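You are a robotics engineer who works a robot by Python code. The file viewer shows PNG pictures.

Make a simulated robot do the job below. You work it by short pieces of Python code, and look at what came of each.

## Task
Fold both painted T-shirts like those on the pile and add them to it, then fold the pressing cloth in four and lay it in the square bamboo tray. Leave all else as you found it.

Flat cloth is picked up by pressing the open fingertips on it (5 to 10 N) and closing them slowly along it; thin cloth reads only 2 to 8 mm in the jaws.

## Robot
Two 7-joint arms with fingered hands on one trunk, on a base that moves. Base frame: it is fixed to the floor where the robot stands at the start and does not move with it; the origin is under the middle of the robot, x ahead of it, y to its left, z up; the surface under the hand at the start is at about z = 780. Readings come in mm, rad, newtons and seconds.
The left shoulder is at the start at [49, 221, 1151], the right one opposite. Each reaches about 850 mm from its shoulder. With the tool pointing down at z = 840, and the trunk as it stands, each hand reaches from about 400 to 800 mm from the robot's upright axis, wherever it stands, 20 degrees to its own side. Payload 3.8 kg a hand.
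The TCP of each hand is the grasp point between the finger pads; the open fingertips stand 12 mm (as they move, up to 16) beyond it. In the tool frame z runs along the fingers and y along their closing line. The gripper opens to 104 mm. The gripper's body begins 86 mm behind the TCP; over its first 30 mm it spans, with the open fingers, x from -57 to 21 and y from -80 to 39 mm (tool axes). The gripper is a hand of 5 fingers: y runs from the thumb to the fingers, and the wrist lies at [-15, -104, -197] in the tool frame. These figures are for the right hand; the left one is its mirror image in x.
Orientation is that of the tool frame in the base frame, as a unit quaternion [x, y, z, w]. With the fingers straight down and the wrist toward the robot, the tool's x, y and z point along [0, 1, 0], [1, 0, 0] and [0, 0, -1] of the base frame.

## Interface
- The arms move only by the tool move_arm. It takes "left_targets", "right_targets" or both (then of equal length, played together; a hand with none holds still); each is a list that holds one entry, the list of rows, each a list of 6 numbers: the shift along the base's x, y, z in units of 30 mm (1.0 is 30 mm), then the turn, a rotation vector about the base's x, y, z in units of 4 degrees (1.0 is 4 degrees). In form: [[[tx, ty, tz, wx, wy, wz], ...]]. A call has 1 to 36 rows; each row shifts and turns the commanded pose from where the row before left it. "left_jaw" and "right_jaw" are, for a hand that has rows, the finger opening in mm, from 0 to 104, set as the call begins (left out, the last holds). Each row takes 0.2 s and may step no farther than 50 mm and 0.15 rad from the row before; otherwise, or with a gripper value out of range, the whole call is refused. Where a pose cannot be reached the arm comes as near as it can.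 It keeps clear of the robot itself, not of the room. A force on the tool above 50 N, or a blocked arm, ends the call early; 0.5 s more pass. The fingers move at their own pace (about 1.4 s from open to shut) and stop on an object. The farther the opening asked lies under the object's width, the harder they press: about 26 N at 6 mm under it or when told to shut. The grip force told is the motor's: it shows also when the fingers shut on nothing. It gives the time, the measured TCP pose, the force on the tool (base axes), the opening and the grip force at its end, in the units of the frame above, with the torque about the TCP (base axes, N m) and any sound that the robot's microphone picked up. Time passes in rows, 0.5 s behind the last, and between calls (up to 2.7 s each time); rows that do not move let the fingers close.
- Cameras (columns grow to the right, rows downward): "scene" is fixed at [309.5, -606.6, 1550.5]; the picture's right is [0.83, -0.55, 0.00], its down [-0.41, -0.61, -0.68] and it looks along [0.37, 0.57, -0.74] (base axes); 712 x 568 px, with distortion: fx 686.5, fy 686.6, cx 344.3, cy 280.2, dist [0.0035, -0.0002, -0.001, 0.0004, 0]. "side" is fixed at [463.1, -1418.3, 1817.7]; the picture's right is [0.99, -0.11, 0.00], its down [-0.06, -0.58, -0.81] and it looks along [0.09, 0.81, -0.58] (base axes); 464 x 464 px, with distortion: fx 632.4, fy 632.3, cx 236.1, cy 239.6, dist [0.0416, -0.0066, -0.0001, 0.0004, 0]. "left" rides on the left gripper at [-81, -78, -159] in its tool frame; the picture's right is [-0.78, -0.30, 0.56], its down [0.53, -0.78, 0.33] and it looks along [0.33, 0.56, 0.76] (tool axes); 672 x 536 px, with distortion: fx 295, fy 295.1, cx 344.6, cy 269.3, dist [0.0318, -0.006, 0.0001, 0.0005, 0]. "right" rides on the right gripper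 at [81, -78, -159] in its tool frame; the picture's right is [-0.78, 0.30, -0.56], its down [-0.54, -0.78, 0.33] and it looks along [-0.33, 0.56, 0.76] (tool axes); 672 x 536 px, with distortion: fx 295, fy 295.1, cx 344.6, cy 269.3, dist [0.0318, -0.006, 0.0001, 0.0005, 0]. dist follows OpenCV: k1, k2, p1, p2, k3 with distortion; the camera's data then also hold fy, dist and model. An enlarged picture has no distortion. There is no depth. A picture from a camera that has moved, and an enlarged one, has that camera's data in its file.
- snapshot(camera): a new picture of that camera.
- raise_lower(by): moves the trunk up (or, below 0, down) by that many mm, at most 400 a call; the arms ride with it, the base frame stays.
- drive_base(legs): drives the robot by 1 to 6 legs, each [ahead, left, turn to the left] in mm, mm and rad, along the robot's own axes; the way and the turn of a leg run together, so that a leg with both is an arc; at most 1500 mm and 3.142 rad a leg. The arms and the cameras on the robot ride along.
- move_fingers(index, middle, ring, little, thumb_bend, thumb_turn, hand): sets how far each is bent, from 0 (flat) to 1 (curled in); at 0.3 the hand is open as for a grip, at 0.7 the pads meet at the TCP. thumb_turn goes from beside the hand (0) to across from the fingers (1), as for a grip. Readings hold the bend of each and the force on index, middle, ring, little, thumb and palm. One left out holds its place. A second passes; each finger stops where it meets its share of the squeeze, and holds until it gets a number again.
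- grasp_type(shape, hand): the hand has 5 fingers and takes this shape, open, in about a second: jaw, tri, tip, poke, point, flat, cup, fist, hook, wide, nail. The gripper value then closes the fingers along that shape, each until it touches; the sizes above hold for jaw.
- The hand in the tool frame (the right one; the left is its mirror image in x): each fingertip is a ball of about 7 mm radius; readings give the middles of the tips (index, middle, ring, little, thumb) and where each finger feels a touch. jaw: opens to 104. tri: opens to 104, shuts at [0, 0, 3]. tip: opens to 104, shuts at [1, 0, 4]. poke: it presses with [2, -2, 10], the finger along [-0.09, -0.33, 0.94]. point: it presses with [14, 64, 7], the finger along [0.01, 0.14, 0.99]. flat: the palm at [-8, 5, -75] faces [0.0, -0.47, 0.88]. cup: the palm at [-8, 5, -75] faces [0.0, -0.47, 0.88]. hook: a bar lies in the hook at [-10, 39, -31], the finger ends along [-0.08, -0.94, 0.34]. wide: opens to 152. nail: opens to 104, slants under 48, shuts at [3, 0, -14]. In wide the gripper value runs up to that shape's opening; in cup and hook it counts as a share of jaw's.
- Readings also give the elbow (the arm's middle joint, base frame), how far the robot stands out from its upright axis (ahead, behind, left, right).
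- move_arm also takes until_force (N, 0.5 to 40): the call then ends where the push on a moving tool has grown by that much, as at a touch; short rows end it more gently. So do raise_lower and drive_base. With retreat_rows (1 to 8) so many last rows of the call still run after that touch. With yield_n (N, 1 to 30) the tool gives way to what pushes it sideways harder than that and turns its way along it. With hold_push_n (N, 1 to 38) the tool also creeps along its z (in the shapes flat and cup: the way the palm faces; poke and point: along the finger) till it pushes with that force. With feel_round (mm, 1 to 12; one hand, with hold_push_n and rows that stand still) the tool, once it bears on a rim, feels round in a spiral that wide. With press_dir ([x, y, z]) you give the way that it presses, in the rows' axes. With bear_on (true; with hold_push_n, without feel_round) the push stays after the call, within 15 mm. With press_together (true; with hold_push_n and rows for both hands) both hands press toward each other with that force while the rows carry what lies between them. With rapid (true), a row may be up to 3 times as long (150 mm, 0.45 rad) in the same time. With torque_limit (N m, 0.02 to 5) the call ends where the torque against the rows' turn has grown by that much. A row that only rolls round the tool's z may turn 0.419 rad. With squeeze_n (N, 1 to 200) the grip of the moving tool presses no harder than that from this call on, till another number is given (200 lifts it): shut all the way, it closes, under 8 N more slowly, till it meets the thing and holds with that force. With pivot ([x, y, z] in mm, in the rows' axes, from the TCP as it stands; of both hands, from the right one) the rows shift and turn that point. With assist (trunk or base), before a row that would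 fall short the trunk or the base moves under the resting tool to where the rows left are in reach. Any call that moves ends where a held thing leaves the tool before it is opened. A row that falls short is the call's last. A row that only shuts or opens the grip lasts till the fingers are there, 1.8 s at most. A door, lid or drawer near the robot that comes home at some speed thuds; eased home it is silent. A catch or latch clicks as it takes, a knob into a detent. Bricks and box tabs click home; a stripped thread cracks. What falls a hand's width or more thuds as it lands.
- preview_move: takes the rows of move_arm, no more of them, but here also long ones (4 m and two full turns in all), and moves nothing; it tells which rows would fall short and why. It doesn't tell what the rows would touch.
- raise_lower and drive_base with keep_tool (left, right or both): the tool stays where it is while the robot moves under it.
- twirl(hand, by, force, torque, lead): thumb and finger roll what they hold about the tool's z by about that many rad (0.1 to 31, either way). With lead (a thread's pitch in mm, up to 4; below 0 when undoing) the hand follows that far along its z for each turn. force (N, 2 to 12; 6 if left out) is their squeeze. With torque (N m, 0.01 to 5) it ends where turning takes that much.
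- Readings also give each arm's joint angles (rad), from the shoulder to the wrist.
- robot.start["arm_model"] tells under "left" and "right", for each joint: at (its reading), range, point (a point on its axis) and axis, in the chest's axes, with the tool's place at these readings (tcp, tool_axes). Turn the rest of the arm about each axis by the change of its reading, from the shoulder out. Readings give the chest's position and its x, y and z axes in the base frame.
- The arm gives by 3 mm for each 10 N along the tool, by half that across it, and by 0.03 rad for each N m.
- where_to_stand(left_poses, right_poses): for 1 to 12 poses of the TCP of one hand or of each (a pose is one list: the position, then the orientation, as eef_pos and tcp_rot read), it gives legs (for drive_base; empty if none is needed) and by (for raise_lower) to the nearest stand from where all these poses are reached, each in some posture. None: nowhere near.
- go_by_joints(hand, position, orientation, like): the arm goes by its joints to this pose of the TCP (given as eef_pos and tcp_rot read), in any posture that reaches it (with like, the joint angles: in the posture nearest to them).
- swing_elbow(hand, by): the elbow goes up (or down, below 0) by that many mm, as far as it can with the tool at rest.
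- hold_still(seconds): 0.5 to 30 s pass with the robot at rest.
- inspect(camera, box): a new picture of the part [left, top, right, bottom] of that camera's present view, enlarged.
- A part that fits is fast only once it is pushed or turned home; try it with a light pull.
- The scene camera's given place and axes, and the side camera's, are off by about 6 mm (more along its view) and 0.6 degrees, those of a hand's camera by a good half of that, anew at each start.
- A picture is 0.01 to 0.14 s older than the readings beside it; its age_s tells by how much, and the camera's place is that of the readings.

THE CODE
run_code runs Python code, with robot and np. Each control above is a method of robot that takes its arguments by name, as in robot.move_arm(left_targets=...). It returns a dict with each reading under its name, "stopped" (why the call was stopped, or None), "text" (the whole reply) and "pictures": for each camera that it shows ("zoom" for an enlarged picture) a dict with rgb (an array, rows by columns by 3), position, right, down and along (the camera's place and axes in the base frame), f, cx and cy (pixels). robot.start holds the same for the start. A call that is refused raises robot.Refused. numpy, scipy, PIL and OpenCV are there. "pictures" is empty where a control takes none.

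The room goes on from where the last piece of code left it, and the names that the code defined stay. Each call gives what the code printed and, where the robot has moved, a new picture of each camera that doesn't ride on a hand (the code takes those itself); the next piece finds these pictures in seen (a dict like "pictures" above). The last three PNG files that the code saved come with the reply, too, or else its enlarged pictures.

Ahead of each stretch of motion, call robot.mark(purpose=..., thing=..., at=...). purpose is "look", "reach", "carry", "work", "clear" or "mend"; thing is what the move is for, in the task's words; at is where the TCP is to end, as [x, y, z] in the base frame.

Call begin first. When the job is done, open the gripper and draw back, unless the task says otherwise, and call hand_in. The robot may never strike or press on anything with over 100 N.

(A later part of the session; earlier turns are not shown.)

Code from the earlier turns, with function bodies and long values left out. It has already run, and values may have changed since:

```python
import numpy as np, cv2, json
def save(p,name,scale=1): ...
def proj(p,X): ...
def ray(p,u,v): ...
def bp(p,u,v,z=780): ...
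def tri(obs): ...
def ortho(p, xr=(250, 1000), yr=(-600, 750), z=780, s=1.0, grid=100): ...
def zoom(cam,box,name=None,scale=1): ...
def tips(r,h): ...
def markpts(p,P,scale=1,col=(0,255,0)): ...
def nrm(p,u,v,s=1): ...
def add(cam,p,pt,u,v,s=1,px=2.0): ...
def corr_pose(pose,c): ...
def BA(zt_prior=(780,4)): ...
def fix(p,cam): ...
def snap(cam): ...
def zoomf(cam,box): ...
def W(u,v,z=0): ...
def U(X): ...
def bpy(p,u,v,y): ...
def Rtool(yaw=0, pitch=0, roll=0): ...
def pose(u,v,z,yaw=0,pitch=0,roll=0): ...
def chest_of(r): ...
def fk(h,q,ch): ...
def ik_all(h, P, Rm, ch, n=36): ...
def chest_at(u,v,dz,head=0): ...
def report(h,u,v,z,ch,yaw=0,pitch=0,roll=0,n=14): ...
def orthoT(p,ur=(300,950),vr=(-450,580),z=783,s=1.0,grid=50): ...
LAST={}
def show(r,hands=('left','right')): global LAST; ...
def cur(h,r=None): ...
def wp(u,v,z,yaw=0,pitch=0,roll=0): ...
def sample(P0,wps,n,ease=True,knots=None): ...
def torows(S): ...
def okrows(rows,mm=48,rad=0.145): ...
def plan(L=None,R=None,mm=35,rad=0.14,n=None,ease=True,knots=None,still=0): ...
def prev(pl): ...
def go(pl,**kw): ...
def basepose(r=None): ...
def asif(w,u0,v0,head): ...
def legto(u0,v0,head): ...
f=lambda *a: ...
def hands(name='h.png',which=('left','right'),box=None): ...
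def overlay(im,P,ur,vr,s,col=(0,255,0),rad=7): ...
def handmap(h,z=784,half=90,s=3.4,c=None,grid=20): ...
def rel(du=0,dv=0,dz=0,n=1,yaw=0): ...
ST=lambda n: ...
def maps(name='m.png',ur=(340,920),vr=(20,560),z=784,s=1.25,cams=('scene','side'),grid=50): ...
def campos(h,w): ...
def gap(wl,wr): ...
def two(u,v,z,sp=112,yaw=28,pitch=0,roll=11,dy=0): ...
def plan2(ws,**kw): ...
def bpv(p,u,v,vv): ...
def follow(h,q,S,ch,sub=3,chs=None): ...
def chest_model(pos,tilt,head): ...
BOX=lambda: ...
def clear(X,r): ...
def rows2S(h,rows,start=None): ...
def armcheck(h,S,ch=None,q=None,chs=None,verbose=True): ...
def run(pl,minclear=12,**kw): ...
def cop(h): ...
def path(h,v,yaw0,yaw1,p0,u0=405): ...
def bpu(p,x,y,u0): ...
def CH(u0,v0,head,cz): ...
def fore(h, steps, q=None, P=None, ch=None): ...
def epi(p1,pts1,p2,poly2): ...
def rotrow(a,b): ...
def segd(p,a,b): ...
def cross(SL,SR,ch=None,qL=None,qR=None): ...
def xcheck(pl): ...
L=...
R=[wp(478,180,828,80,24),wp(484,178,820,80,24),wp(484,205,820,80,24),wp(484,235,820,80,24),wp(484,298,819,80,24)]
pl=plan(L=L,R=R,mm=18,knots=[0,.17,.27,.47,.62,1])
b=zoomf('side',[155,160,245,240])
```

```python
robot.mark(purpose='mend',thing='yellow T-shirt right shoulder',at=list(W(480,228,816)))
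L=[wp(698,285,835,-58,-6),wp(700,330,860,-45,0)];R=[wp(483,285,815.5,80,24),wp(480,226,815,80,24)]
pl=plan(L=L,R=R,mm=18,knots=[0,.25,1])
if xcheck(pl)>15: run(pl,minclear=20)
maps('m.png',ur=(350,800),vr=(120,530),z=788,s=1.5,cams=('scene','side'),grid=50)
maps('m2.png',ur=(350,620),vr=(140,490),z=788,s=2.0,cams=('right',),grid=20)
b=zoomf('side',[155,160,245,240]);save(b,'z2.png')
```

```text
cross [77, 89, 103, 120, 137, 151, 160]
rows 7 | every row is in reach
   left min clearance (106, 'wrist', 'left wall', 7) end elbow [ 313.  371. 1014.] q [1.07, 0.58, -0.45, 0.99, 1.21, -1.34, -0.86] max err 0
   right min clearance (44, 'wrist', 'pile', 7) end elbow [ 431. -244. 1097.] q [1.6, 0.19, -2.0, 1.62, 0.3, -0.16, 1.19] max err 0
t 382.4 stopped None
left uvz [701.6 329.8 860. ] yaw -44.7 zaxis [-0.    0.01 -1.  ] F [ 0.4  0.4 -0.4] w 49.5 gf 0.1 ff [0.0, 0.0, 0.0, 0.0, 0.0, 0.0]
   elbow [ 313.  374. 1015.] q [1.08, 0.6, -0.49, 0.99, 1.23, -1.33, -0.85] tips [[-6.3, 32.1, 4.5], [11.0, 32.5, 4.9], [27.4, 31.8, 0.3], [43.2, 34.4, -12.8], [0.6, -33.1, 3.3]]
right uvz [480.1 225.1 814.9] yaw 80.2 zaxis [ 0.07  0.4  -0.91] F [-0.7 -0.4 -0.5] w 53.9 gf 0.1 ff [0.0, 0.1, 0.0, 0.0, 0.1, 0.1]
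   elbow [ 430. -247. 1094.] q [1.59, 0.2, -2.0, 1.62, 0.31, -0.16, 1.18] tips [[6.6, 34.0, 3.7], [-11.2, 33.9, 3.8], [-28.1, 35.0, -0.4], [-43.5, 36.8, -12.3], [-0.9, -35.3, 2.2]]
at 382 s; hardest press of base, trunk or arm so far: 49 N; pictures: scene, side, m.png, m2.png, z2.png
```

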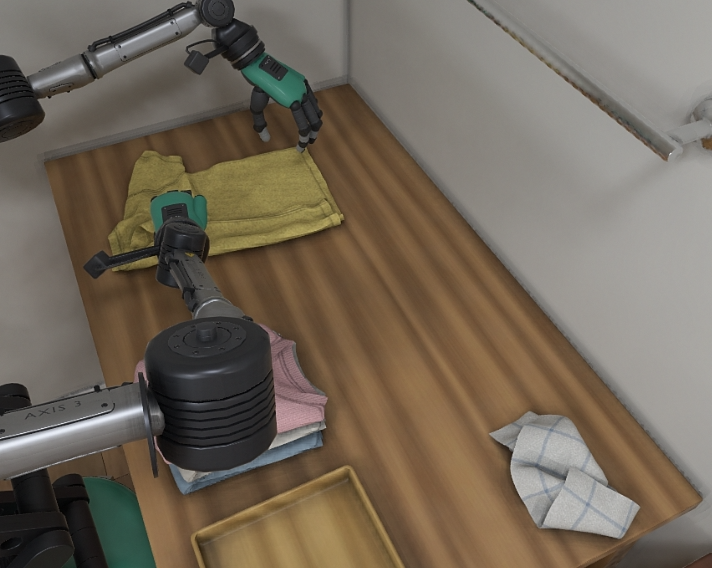

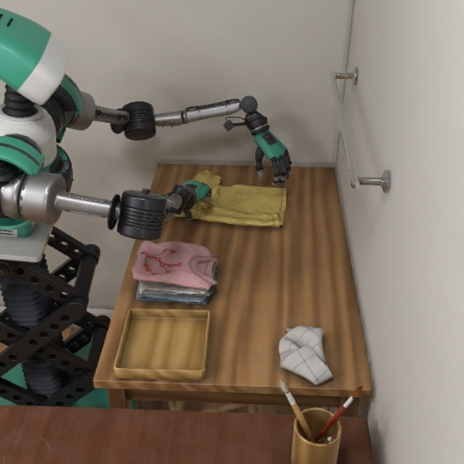

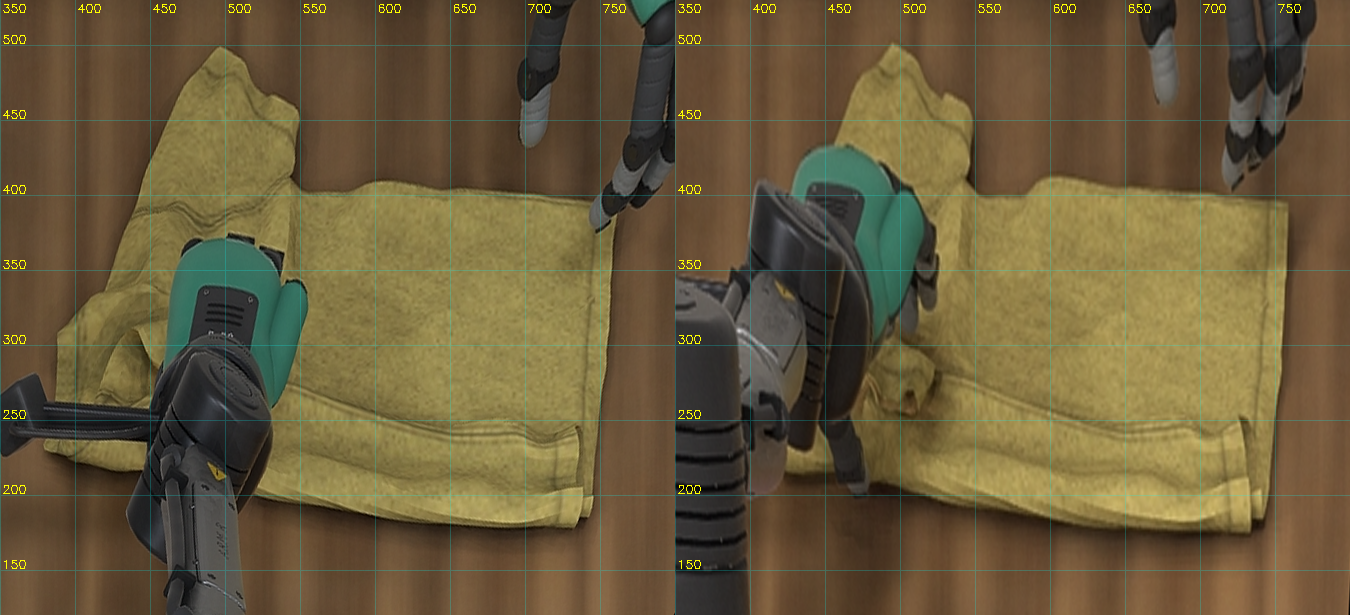

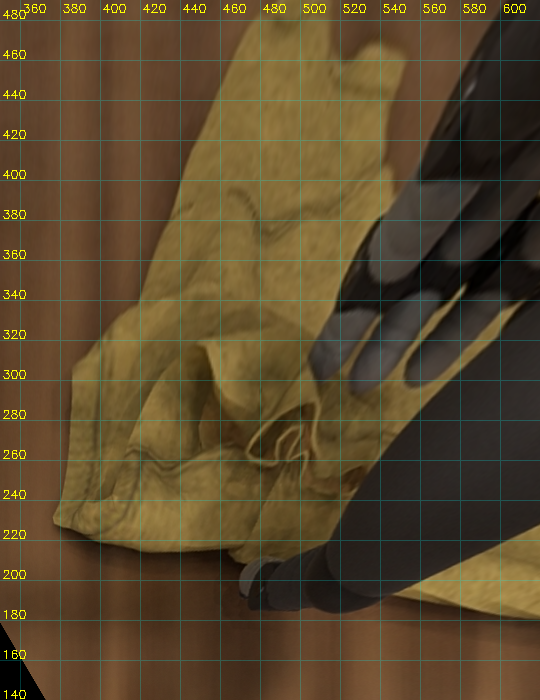

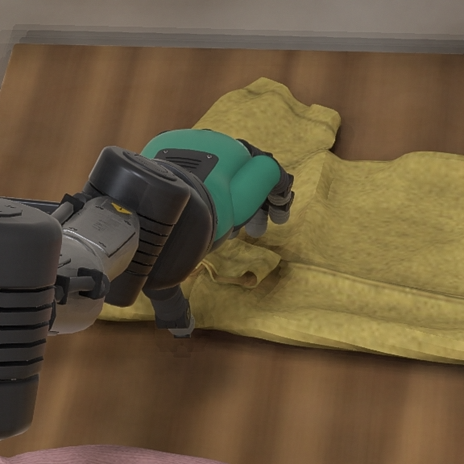

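```python
maps('m.png',ur=(340,800),vr=(120,560),s=1.7)
save(snap('scene'),'scene.png')
save(np.hstack([snap('left')['rgb'],snap('right')['rgb']]),'h.png')
show(LAST)
```

```text
t 382.4 stopped None
left uvz [701.6 329.8 860. ] yaw -44.7 zaxis [-0.    0.01 -1.  ] F [ 0.4  0.4 -0.4] w 49.5 gf 0.1 ff [0.0, 0.0, 0.0, 0.0, 0.0, 0.0]
   elbow [ 313.  374. 1015.] q [1.08, 0.6, -0.49, 0.99, 1.23, -1.33, -0.85] tips [[-6.3, 32.1, 4.5], [11.0, 32.5, 4.9], [27.4, 31.8, 0.3], [43.2, 34.4, -12.8], [0.6, -33.1, 3.3]]
right uvz [480.1 225.1 814.9] yaw 80.2 zaxis [ 0.07  0.4  -0.91] F [-0.7 -0.4 -0.5] w 53.9 gf 0.1 ff [0.0, 0.1, 0.0, 0.0, 0.1, 0.1]
   elbow [ 430. -247. 1094.] q [1.59, 0.2, -2.0, 1.62, 0.31, -0.16, 1.18] tips [[6.6, 34.0, 3.7], [-11.2, 33.9, 3.8], [-28.1, 35.0, -0.4], [-43.5, 36.8, -12.3], [-0.9, -35.3, 2.2]]
at 382 s; hardest press of base, trunk or arm so far: 49 N; pictures: m.png, scene.png, h.png
```

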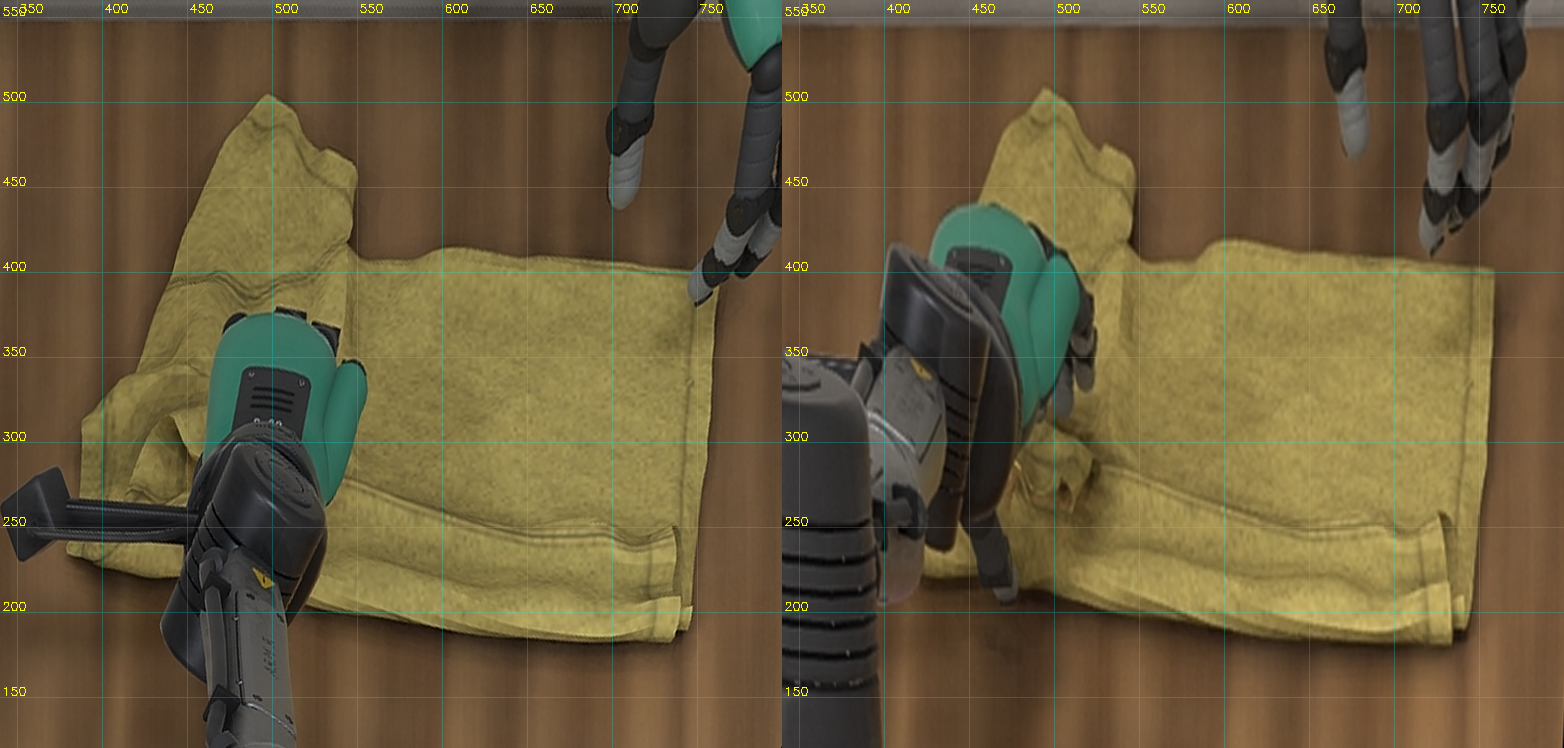

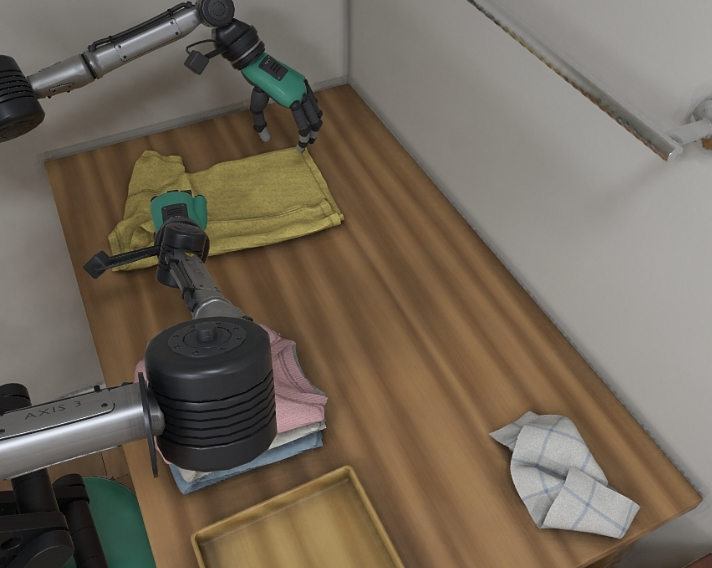

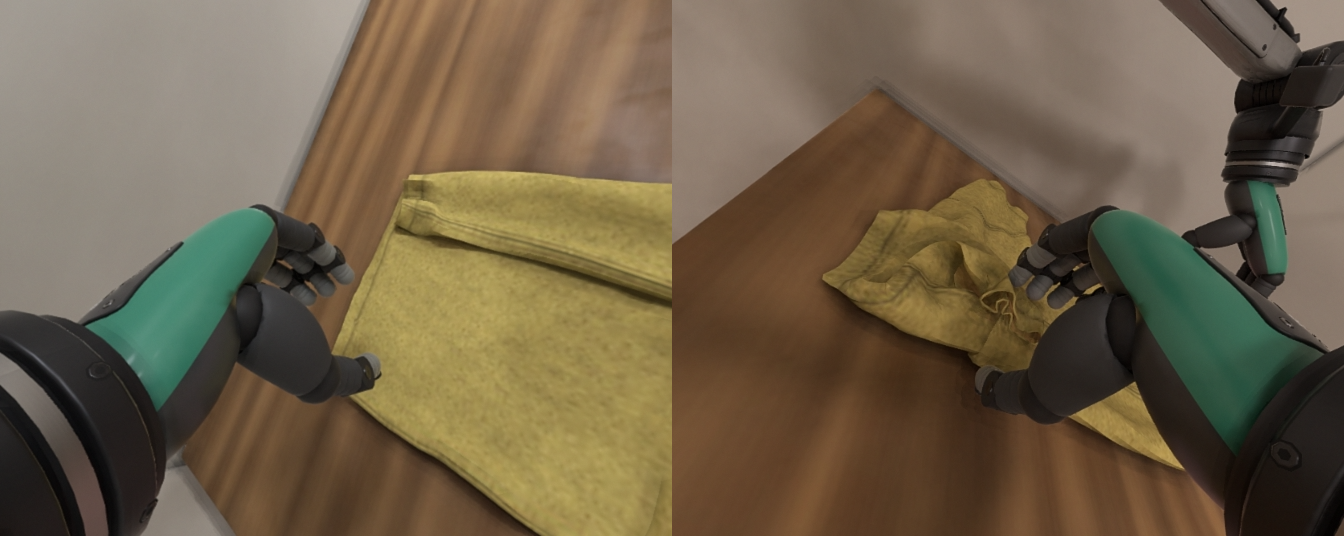

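```python
im=handmap('right',z=792,half=110,s=3.6,c=(460,270,0))
z=zoomf('right',[130,170,400,420])
import cv2
zz=cv2.resize(z['rgb'],(int(z['rgb'].shape[1]*im.shape[0]/z['rgb'].shape[0]),im.shape[0]))
save(np.hstack([im,zz]),'h.png')
print(U(tips(LAST,'right')).round())
```

```text
[[479. 258. 825.]
 [497. 255. 825.]
 [513. 252. 830.]
 [528. 246. 841.]
 [476. 194. 798.]]
at 382 s; hardest press of base, trunk or arm so far: 49 N; pictures: h.png
```

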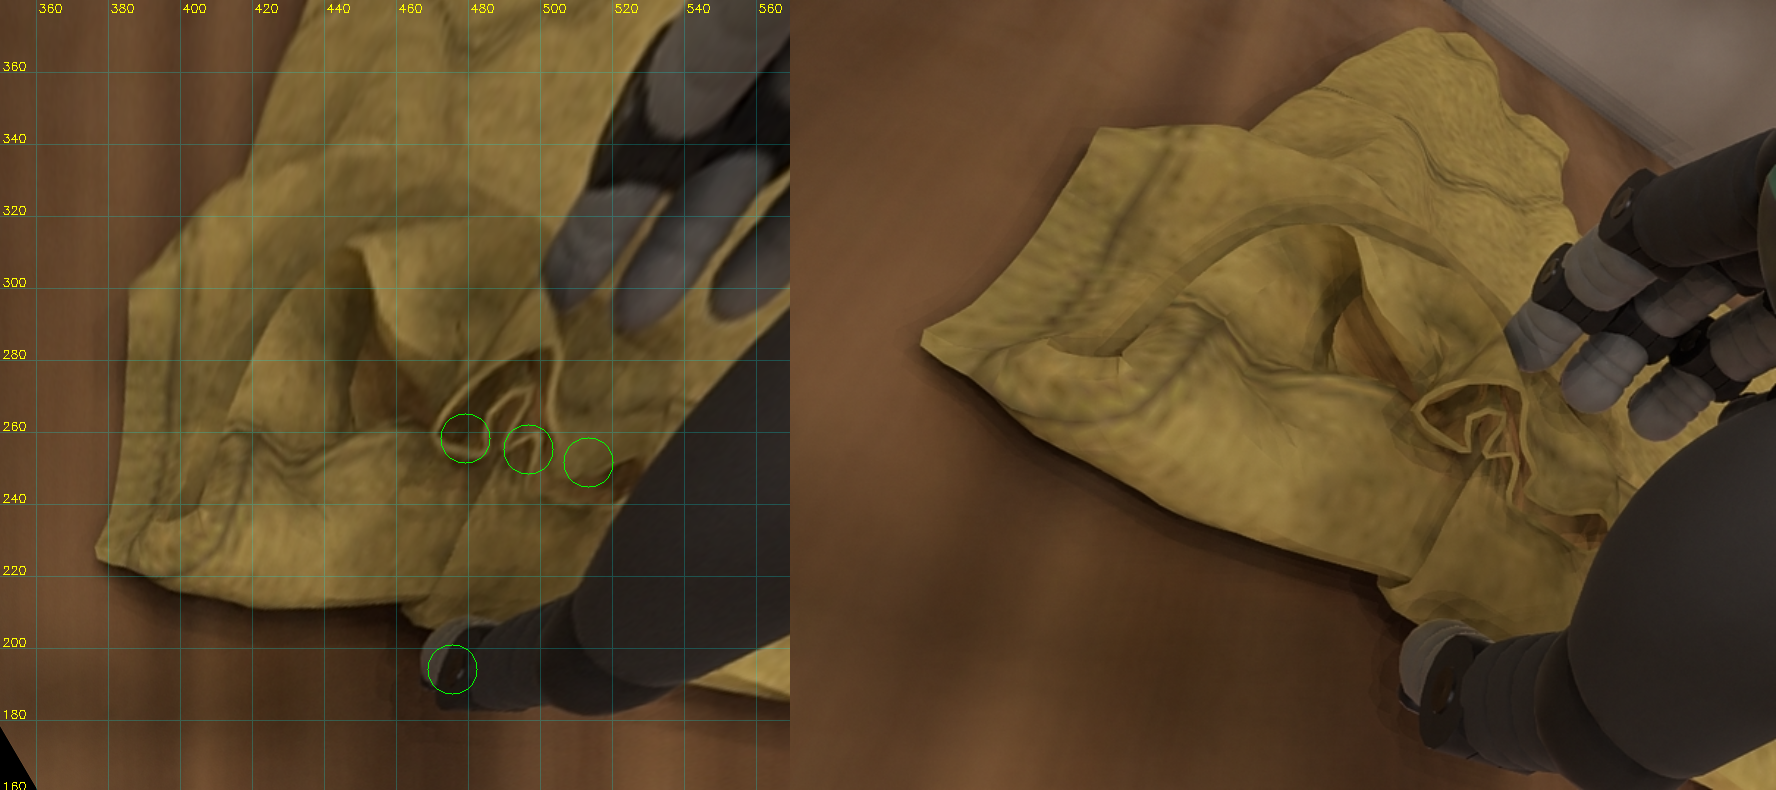

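```python
print(basepose(), chest_of(LAST))
for yaw in(-70,-45,-20,0,30,45,60,75,90):
    print('yaw',yaw)
    S=sample(cur('left'),[wp(738,388,830,yaw),wp(738,388,793,yaw),wp(738,345,845,yaw),wp(738,315,805,yaw)],24)
    armcheck('left',S)
```

```text
[ 68.    -29.7    -0.076] (array([  82.3,  -30.4, 1149. ]), array([[ 9.866e-01,  7.650e-02,  1.442e-01],
       [-7.570e-02,  9.971e-01, -1.090e-02],
       [-1.446e-01, -1.000e-04,  9.895e-01]]))
yaw -70
   left min clearance (58, 'wrist', 'left wall', 7) end elbow [ 374.  315. 1083.] q [1.46, 0.41, -1.23, 0.22, 1.94, -1.31, -1.5] max err 49
yaw -45
   left min clearance (54, 'wrist', 'left wall', 8) end elbow [ 359.  311. 1032.] q [1.2, 0.32, -0.24, 0.52, 0.94, -1.25, -1.12] max err 15
yaw -20
   left min clearance (77, 'wrist', 'left wall', 8) end elbow [316. 353. 997.] q [1.03, 0.52, -0.57, 0.97, 0.97, -1.04, -0.38] max err 0
yaw 0
   left min clearance (95, 'wrist', 'left wall', 6) end elbow [306. 355. 985.] q [0.97, 0.54, -0.6, 1.12, 0.68, -1.05, 0.16] max err 0
yaw 30
   left min clearance (106, 'wrist', 'left wall', 2) end elbow [317. 333. 980.] q [0.98, 0.45, -0.64, 1.14, 0.3, -1.24, 0.81] max err 0
yaw 45
   left min clearance (107, 'wrist', 'left wall', 1) end elbow [331. 314. 984.] q [1.02, 0.38, -0.65, 1.06, 0.16, -1.36, 1.06] max err 0
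yaw 60
   left min clearance (108, 'wrist', 'left wall', 1) end elbow [348. 289. 996.] q [1.09, 0.29, -0.66, 0.92, 0.06, -1.47, 1.28] max err 0
yaw 75
   left min clearance (108, 'wrist', 'left wall', 1) end elbow [ 370.  257. 1020.] q [1.2, 0.17, -0.66, 0.68, -0.0, -1.53, 1.49] max err 0
yaw 90
   left min clearance (109, 'wrist', 'left wall', 1) end elbow [ 394.  209. 1076.] q [1.4, -0.0, -0.61, 0.21, -0.06, -1.47, 1.7] max err 10
at 382 s; hardest press of base, trunk or arm so far: 49 N; pictures: none, as the robot has not moved
```

```python
def thumbwp(u,v,z,yaw,pitch,roll=0,w=70,h='right'):
    R=Rtool(yaw,pitch,roll);return (W(u,v,z)-R.apply([0,-(w/2+8.3),2.2]),R)
pl=plan(L=[wp(610,420,865,5),wp(507,462,835,55)],R=[thumbwp(462,205,820,80,28),thumbwp(442,246,815,80,30)],mm=35)
print(len(pl['left_targets'][0]));print(prev(pl))
for h in('left','right'): armcheck(h,rows2S(h,pl[h+'_targets'][0]))
xcheck(pl)
SL=sample(wp(507,462,835,55),[wp(507,462,793,55)],6);SR=sample(thumbwp(442,246,815,80,30),[thumbwp(442,246,797,80,30)],6)
o=cross(rows2S('left',pl['left_targets'][0]),rows2S('right',pl['right_targets'][0]))
print(cross(SL,SR,qL=o[1],qR=o[2])[0]);armcheck('left',SL,q=o[1]);armcheck('right',SR,q=o[2]);
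```

```text
17
rows 17 | every row is in reach
every row is in reach
left fingertips at the last pose, as now bent (base frame): [[595.0, 400.0, 831.0], [583.0, 412.0, 831.0], [571.0, 423.0, 834.0], [561.0, 435.0, 847.0], [546.0, 357.0, 832.0]]
right fingertips at the last pose, as now bent (base frame): [[490.0, 243.0, 853.0], [506.0, 238.0, 853.0], [522.0, 232.0, 856.0], [535.0, 223.0, 868.0], [477.0, 184.0, 819.0]]
   left min clearance (41, 'elbow', 'left wall', 12) end elbow [ 116.  463. 1002.] q [0.12, 1.07, -0.05, 1.99, 0.47, -1.51, 1.26] max err 0
   right min clearance (45, 'wrist', 'pile', 1) end elbow [ 422. -220. 1060.] q [1.45, 0.11, -1.85, 1.6, 0.21, -0.25, 1.16] max err 0
cross [161, 156, 151, 144, 138, 133, 128, 125, 122, 119, 116, 113, 111, 109, 108, 104, 98]
[96, 94, 90, 87, 85, 83]
   left min clearance (45, 'elbow', 'left wall', 1) end elbow [113. 455. 989.] q [0.1, 1.03, -0.11, 1.93, 0.39, -1.42, 1.28] max err 0
   right min clearance (57, 'wrist', 'pile', 6) end elbow [ 417. -219. 1044.] q [1.4, 0.11, -1.85, 1.56, 0.17, -0.23, 1.15] max err 0
at 382 s; hardest press of base, trunk or arm so far: 49 N; pictures: scene, side
```

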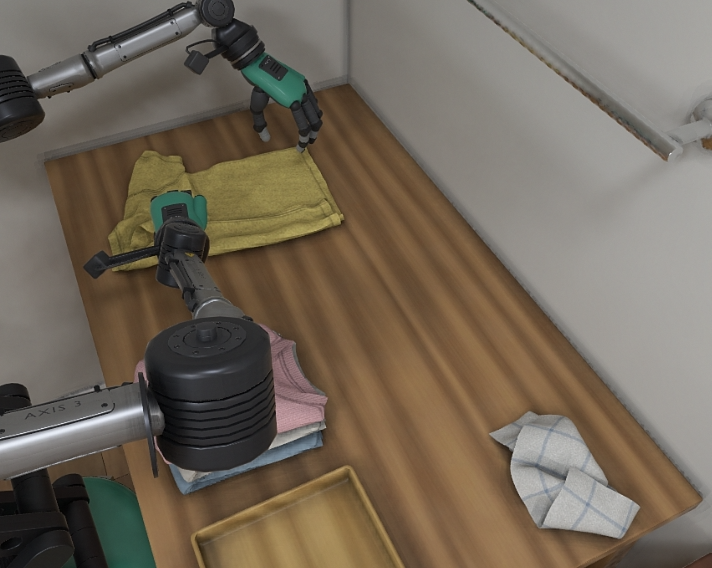

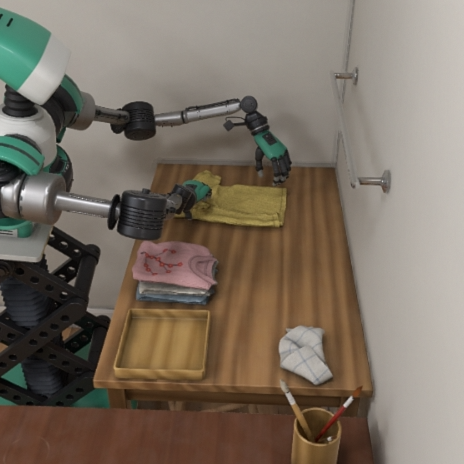

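```python
robot.mark(purpose='reach',thing='left sleeve of the yellow T-shirt',at=list(W(507,462,793)))
r=run(pl,left_jaw=32,right_jaw=70)
a=handmap('left',z=786,half=80,s=4.5);b=handmap('right',z=792,half=80,s=4.5,c=(450,260,0))
save(np.hstack([a,b]),'h.png');print(U(tips(LAST,'left')).round())
```

```text
rows 17 | every row is in reach
   left min clearance (41, 'elbow', 'left wall', 12) end elbow [ 116.  463. 1002.] q [0.12, 1.07, -0.05, 1.99, 0.47, -1.51, 1.26] max err 0
   right min clearance (45, 'wrist', 'pile', 1) end elbow [ 422. -220. 1060.] q [1.45, 0.11, -1.85, 1.6, 0.21, -0.25, 1.16] max err 0
t 386.3 stopped None
left uvz [505.3 461.7 834.7] yaw 54.6 zaxis [ 0.  0. -1.] F [ 0.1 -0.5 -0.2] w 32.8 gf 0.1 ff [0.0, 0.0, 0.0, 0.0, 0.0, 0.0]
   elbow [ 114.  466. 1008.] q [0.11, 1.1, -0.06, 2.0, 0.48, -1.49, 1.28] tips [[-5.9, 23.2, 4.1], [10.8, 23.5, 3.7], [26.8, 23.8, 0.7], [42.7, 26.6, -11.9], [0.8, -22.7, 3.2]]
right uvz [450.  283.3 840. ] yaw 80.0 zaxis [ 0.08  0.49 -0.87] F [ 0.   0.  -0.2] w 68.9 gf 0.0 ff [0.0, 0.0, 0.1, 0.0, 0.0, 0.0]
   elbow [ 420. -220. 1057.] q [1.44, 0.12, -1.84, 1.6, 0.27, -0.25, 1.09] tips [[5.8, 41.8, 4.1], [-11.1, 41.9, 4.2], [-28.3, 42.7, 0.2], [-42.4, 44.4, -12.3], [-0.7, -43.7, 3.0]]
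[[524. 477. 831.]
 [510. 487. 831.]
 [497. 497. 834.]
 [486. 508. 847.]
 [492. 444. 831.]]
at 386 s; hardest press of base, trunk or arm so far: 49 N; pictures: scene, side, h.png
```

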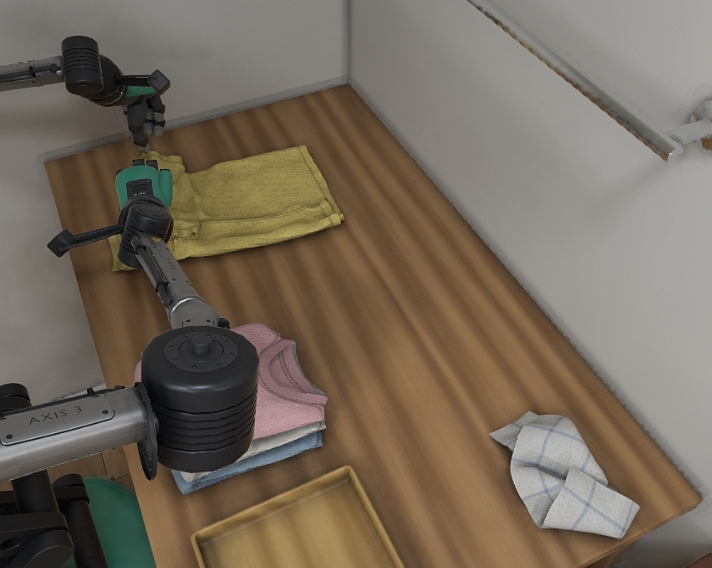

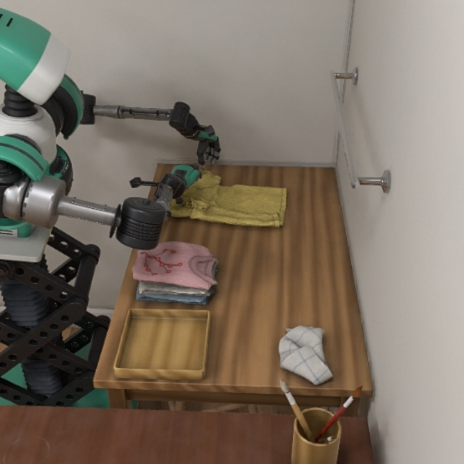

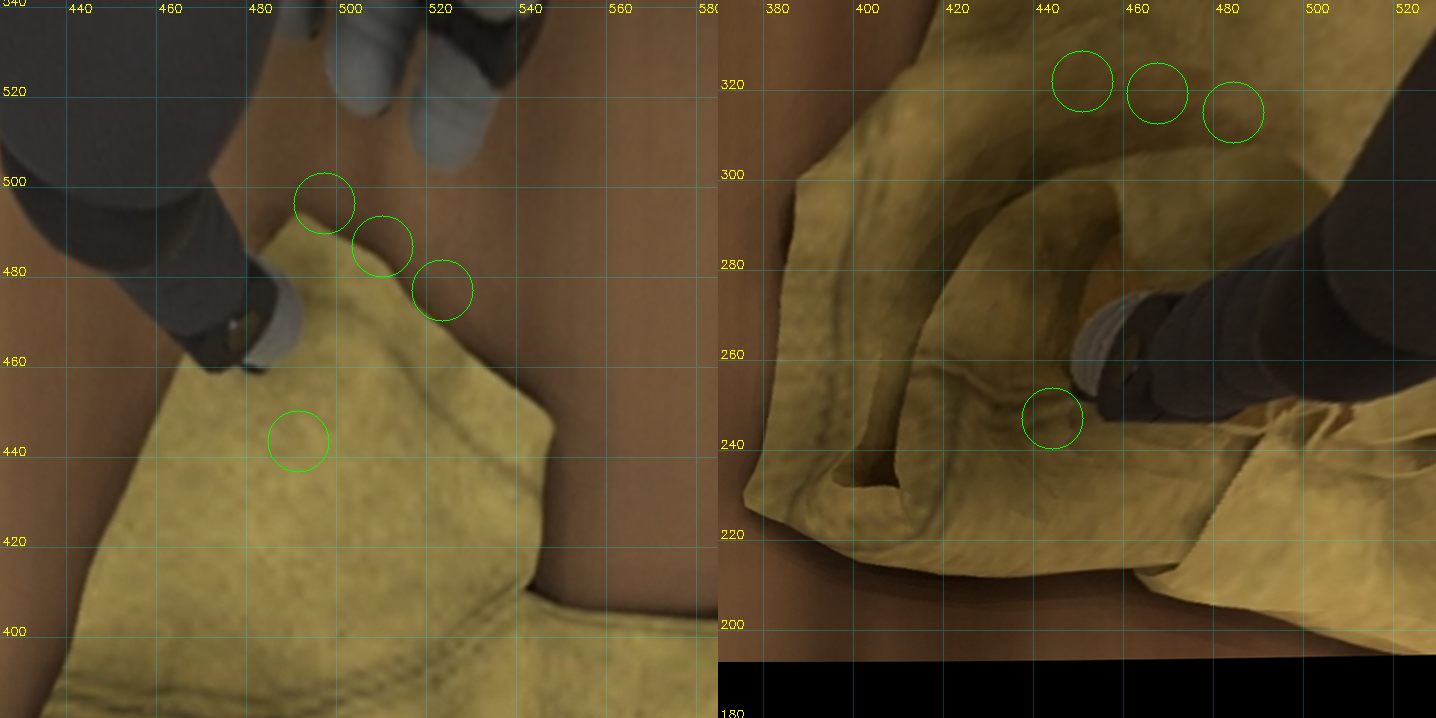

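```python
pl=plan(L=[wp(507,451,812,53,0.7),wp(507,451,801,53,0.7)],n=4)
r=run(pl)
r=robot.move_arm(left_targets=[ST(4)],hold_push_n=6.5);show(r,['left']);print(cop('left'))
save(handmap('left',z=786,half=60,s=5),'h.png')
```

```text
rows 4 | every row is in reach
   left min clearance (42, 'elbow', 'left wall', 1) end elbow [113. 460. 996.] q [0.1, 1.06, -0.13, 1.97, 0.4, -1.42, 1.3] max err 0
t 387.5 stopped None
left uvz [508.3 451.6 801.3] yaw 53.3 zaxis [ 0.01  0.01 -1.  ] F [-0.4  0.5 -0.2] w 32.8 gf 0.1 ff [0.0, 0.0, 0.0, 0.0, 0.0, 0.0]
   elbow [116. 458. 992.] q [0.11, 1.05, -0.13, 1.97, 0.4, -1.43, 1.29] tips [[-5.9, 23.2, 4.1], [10.8, 23.5, 3.7], [26.8, 23.8, 0.7], [42.7, 26.6, -11.9], [0.8, -22.7, 3.2]]
t 388.8 stopped None
left uvz [507.3 451.7 793. ] yaw 53.3 zaxis [ 0.    0.01 -1.  ] F [-1.7 -0.7  6.9] w 34.2 gf 6.4 ff [0.0, 0.0, 0.1, 0.0, 0.0, 0.1]
   elbow [111. 455. 993.] q [0.1, 1.04, -0.14, 1.96, 0.39, -1.41, 1.29] tips [[-5.9, 23.2, 4.1], [10.8, 23.5, 3.7], [26.8, 23.8, 0.7], [42.7, 26.6, -11.9], [1.7, -24.5, 2.9]]
[  1.3 -14.8  11.9]
at 389 s; hardest press of base, trunk or arm so far: 49 N; pictures: scene, side, h.png
```

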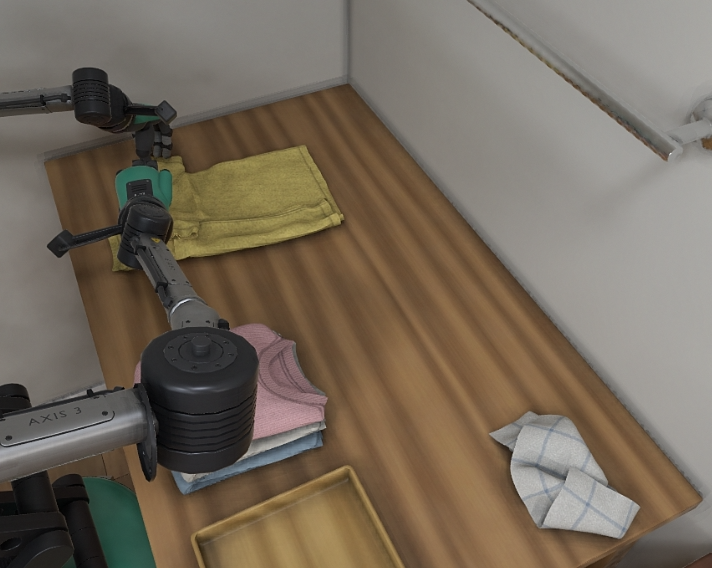

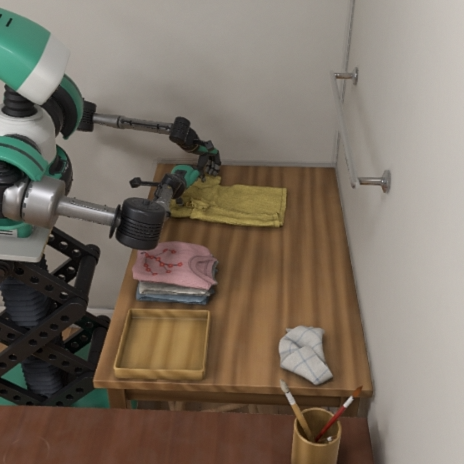

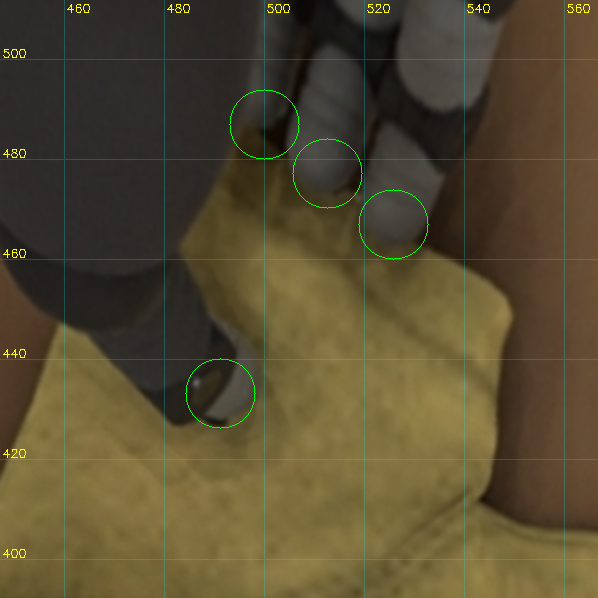

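```python
r=robot.move_arm(left_targets=[[rotrow((53,0.7,0),(53,-1.5,0))]+ST(2)],hold_push_n=7);show(r,['left']);print(cop('left'))
d=-8*np.array([np.cos(np.radians(53)),np.sin(np.radians(53))])
r=robot.move_arm(left_targets=[rel(d[0],d[1],0,3)+ST(4)],left_jaw=0,squeeze_n=15,hold_push_n=6);show(r,['left'])
hands('h.png',('left',))
```

```text
t 389.9 stopped None
left uvz [507.9 452.1 792. ] yaw 53.2 zaxis [-0.01 -0.02 -1.  ] F [0.3 1.8 7.1] w 24.2 gf 1.1 ff [0.1, 0.0, 0.0, 0.0, 0.0, 0.0]
   elbow [118. 454. 992.] q [0.12, 1.04, -0.14, 1.93, 0.42, -1.42, 1.27] tips [[-5.6, 18.3, 4.0], [10.7, 19.5, 3.5], [26.9, 15.3, 1.5], [42.1, 16.4, -10.7], [0.3, -18.2, 2.0]]
[ 5.7  8.4 11.8]
t 391.8 stopped None
left uvz [503.  446.4 792.5] yaw 53.2 zaxis [-0.01 -0.02 -1.  ] F [-0.8  0.6  6.7] w 10.0 gf 14.7 ff [0.0, 0.1, 0.1, 0.1, 0.0, 0.1]
   elbow [112. 455. 993.] q [0.1, 1.04, -0.13, 1.96, 0.42, -1.43, 1.29] tips [[-5.8, 11.3, 3.3], [10.7, 9.2, 1.4], [26.8, 8.6, 1.3], [41.7, 10.1, -12.7], [-1.3, -4.3, 0.9]]
at 392 s; hardest press of base, trunk or arm so far: 49 N; pictures: scene, side, h.png
```

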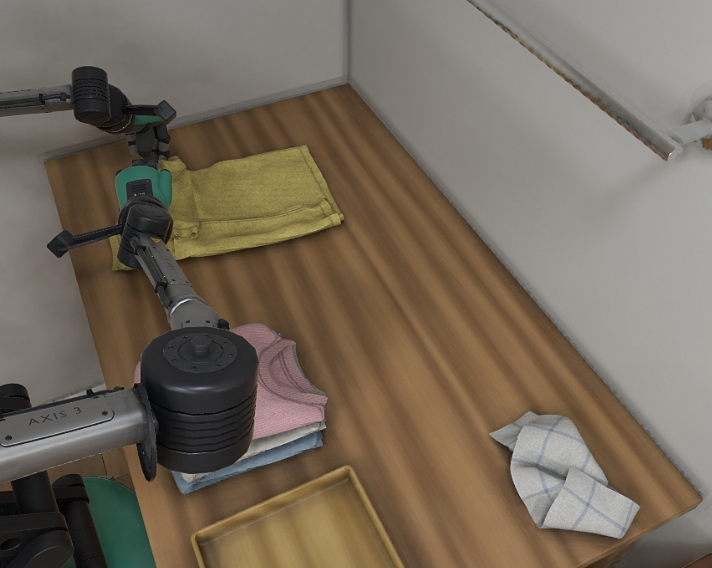

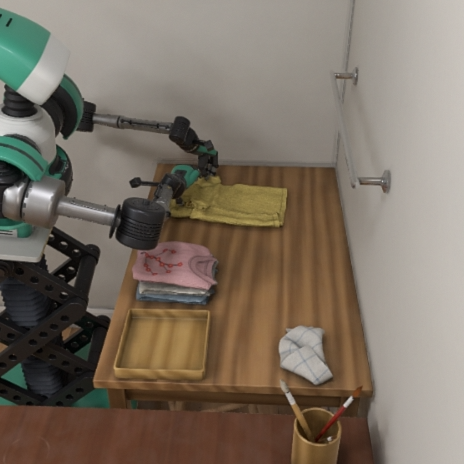

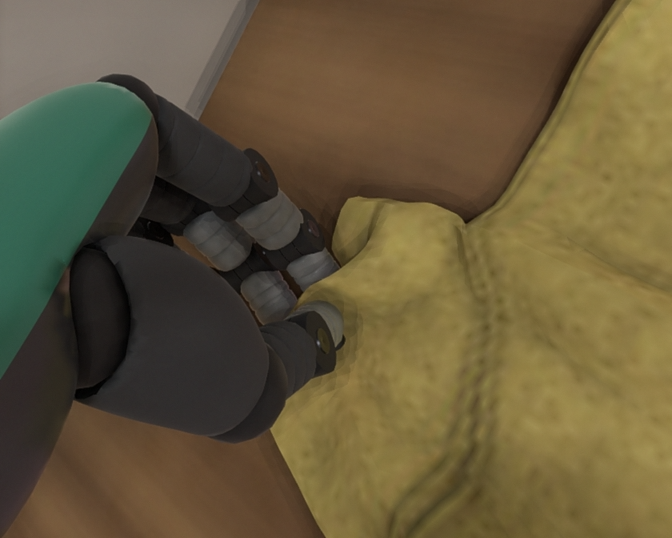

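```python
robot.mark(purpose='work',thing='right side fold of the yellow T-shirt',at=list(W(446,235,822)))
r=robot.move_arm(right_targets=[rel(0,-3,-14,2)+ST(2)],hold_push_n=2.5,press_dir=[0,0,-1]);show(r,['right']);print(U(tips(LAST,'right')).round())
r=robot.move_arm(right_targets=[rel(0,-42,0,6)],hold_push_n=2.5,press_dir=[0,0,-1]);show(r);print(U(tips(LAST,'right')).round())
a=handmap('left',z=788,half=110,s=3.3,c=(470,320,0));b=handmap('right',z=792,half=110,s=3.3,c=(460,270,0))
save(np.hstack([a,b]),'h.png')
```

```text
t 393.0 stopped None
right uvz [448.1 278.6 821.2] yaw 80.0 zaxis [ 0.09  0.49 -0.87] F [-1.   1.2  0.6] w 68.9 gf 0.0 ff [0.0, 0.0, 0.1, 0.1, 0.0, 0.0]
   elbow [ 414. -224. 1042.] q [1.39, 0.12, -1.83, 1.57, 0.24, -0.24, 1.07] tips [[5.8, 41.8, 4.1], [-11.1, 41.9, 4.2], [-28.3, 42.7, 0.2], [-43.5, 45.5, -12.6], [-0.7, -43.7, 3.0]]
[[449. 317. 838.]
 [466. 315. 838.]
 [482. 310. 842.]
 [497. 304. 855.]
 [442. 243. 797.]]
t 394.7 stopped None
left uvz [503.2 446.5 792.8] yaw 53.2 zaxis [-0.01 -0.02 -1.  ] F [-0.7  1.   7.8] w 8.9 gf 14.9 ff [0.0, 0.0, 0.1, 0.0, 0.0, 0.1]
   elbow [113. 458. 994.] q [0.1, 1.04, -0.13, 1.96, 0.42, -1.43, 1.29] tips [[-5.8, 11.3, 3.3], [10.8, 8.5, 2.1], [26.9, 7.1, 1.3], [41.7, 9.3, -12.6], [-1.3, -4.3, 0.9]]
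right uvz [447.4 236.2 816. ] yaw 80.0 zaxis [ 0.08  0.49 -0.87] F [-0.6  0.   1.6] w 68.3 gf 0.1 ff [0.1, 0.0, 0.0, 0.0, 0.1, 0.0]
   elbow [ 412. -263. 1039.] q [1.37, 0.26, -1.83, 1.69, 0.2, -0.23, 1.05] tips [[5.8, 41.8, 4.1], [-11.1, 41.9, 4.2], [-28.3, 42.7, 0.2], [-43.5, 45.5, -12.6], [0.0, -41.7, 2.8]]
[[448. 275. 833.]
 [465. 272. 833.]
 [482. 268. 837.]
 [496. 261. 849.]
 [441. 202. 793.]]
at 395 s; hardest press of base, trunk or arm so far: 49 N; pictures: scene, side, h.png
```

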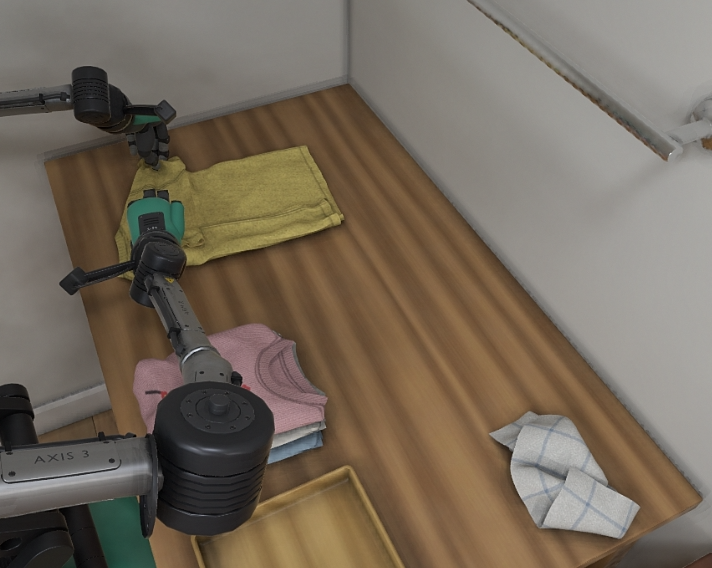

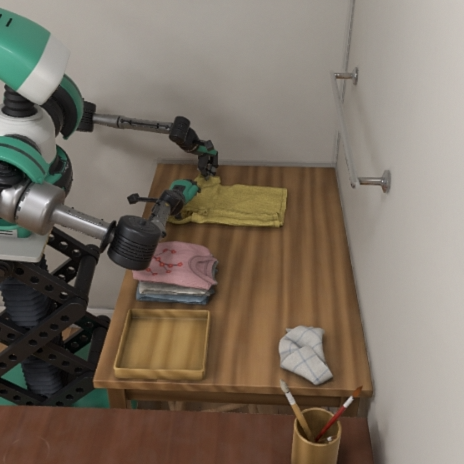

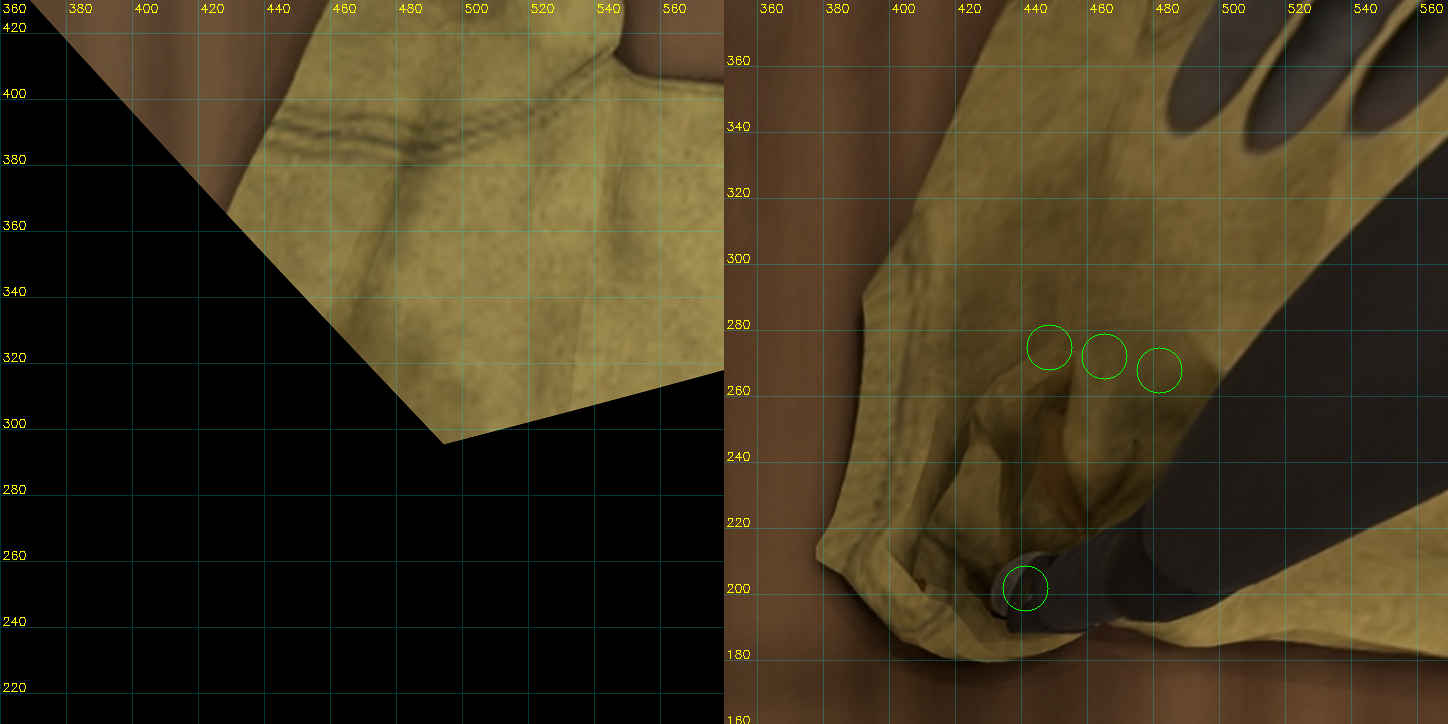

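```python
Lw=[wp(503,438,818,53,0),wp(503,410,856,55),wp(503,365,878,57),wp(503,318,872,60),wp(503,272,835,62)]
Rw=[wp(447,228,850,78,28),wp(440,150,900,65,22),wp(440,60,930,50,15),wp(440,10,935,42,10),wp(440,-10,935,38,8)]
pl=plan(L=Lw,R=Rw,n=14,knots=None)
print(prev(pl),okrows(pl['right_targets'][0],50,0.15))
for h in('left','right'): armcheck(h,rows2S(h,pl[h+'_targets'][0]))
xcheck(pl)
print([U(s[0]).round().tolist() for s in rows2S('left',pl['left_targets'][0])])
```

```text
rows 14 | right hand would fall short: row 14 (row 14: joint 4 at its end (1 is at the shoulder); short by 5.0 mm and 0.017 rad; the last pose is in reach with the trunk moved by 50.0 mm; with assist the robot looks for a place from which the rows are in reach)
right hand would fall short: row 14 (row 14: joint 4 at its end (1 is at the shoulder); short by 5.0 mm and 0.017 rad; the last pose is in reach with the trunk moved by 50.0 mm; with assist the robot looks for a place from which the rows are in reach)
left fingertips at the last pose, as now bent (base frame): [[548.0, 197.0, 828.0], [533.0, 206.0, 828.0], [519.0, 214.0, 830.0], [509.0, 224.0, 844.0], [535.0, 188.0, 831.0]]
right fingertips at the last pose, as now bent (base frame): [[469.0, -49.0, 935.0], [477.0, -64.0, 936.0], [486.0, -78.0, 940.0], [494.0, -91.0, 953.0], [400.0, -95.0, 925.0]] True
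   left min clearance (49, 'elbow', 'left wall', 2) end elbow [206. 404. 954.] q [0.57, 0.78, -0.66, 2.14, 0.24, -2.01, 1.65] max err 0
   right min clearance (40, 'wrist', 'pile', 1) end elbow [ 363. -427. 1163.] q [1.84, 0.87, -1.79, 2.51, 0.77, -1.1, 1.28] max err 2
cross [107, 103, 102, 106, 112, 116, 115, 111, 107, 106, 107, 110, 113, 117]
[[503.0, 446.0, 793.0], [503.0, 444.0, 802.0], [503.0, 440.0, 813.0], [503.0, 434.0, 826.0], [503.0, 424.0, 842.0], [503.0, 411.0, 855.0], [503.0, 394.0, 868.0], [503.0, 373.0, 877.0], [503.0, 352.0, 877.0], [503.0, 331.0, 875.0], [503.0, 313.0, 871.0], [503.0, 299.0, 863.0], [503.0, 287.0, 853.0], [503.0, 278.0, 843.0], [503.0, 272.0, 835.0]]
at 395 s; hardest press of base, trunk or arm so far: 49 N; pictures: scene, side
```

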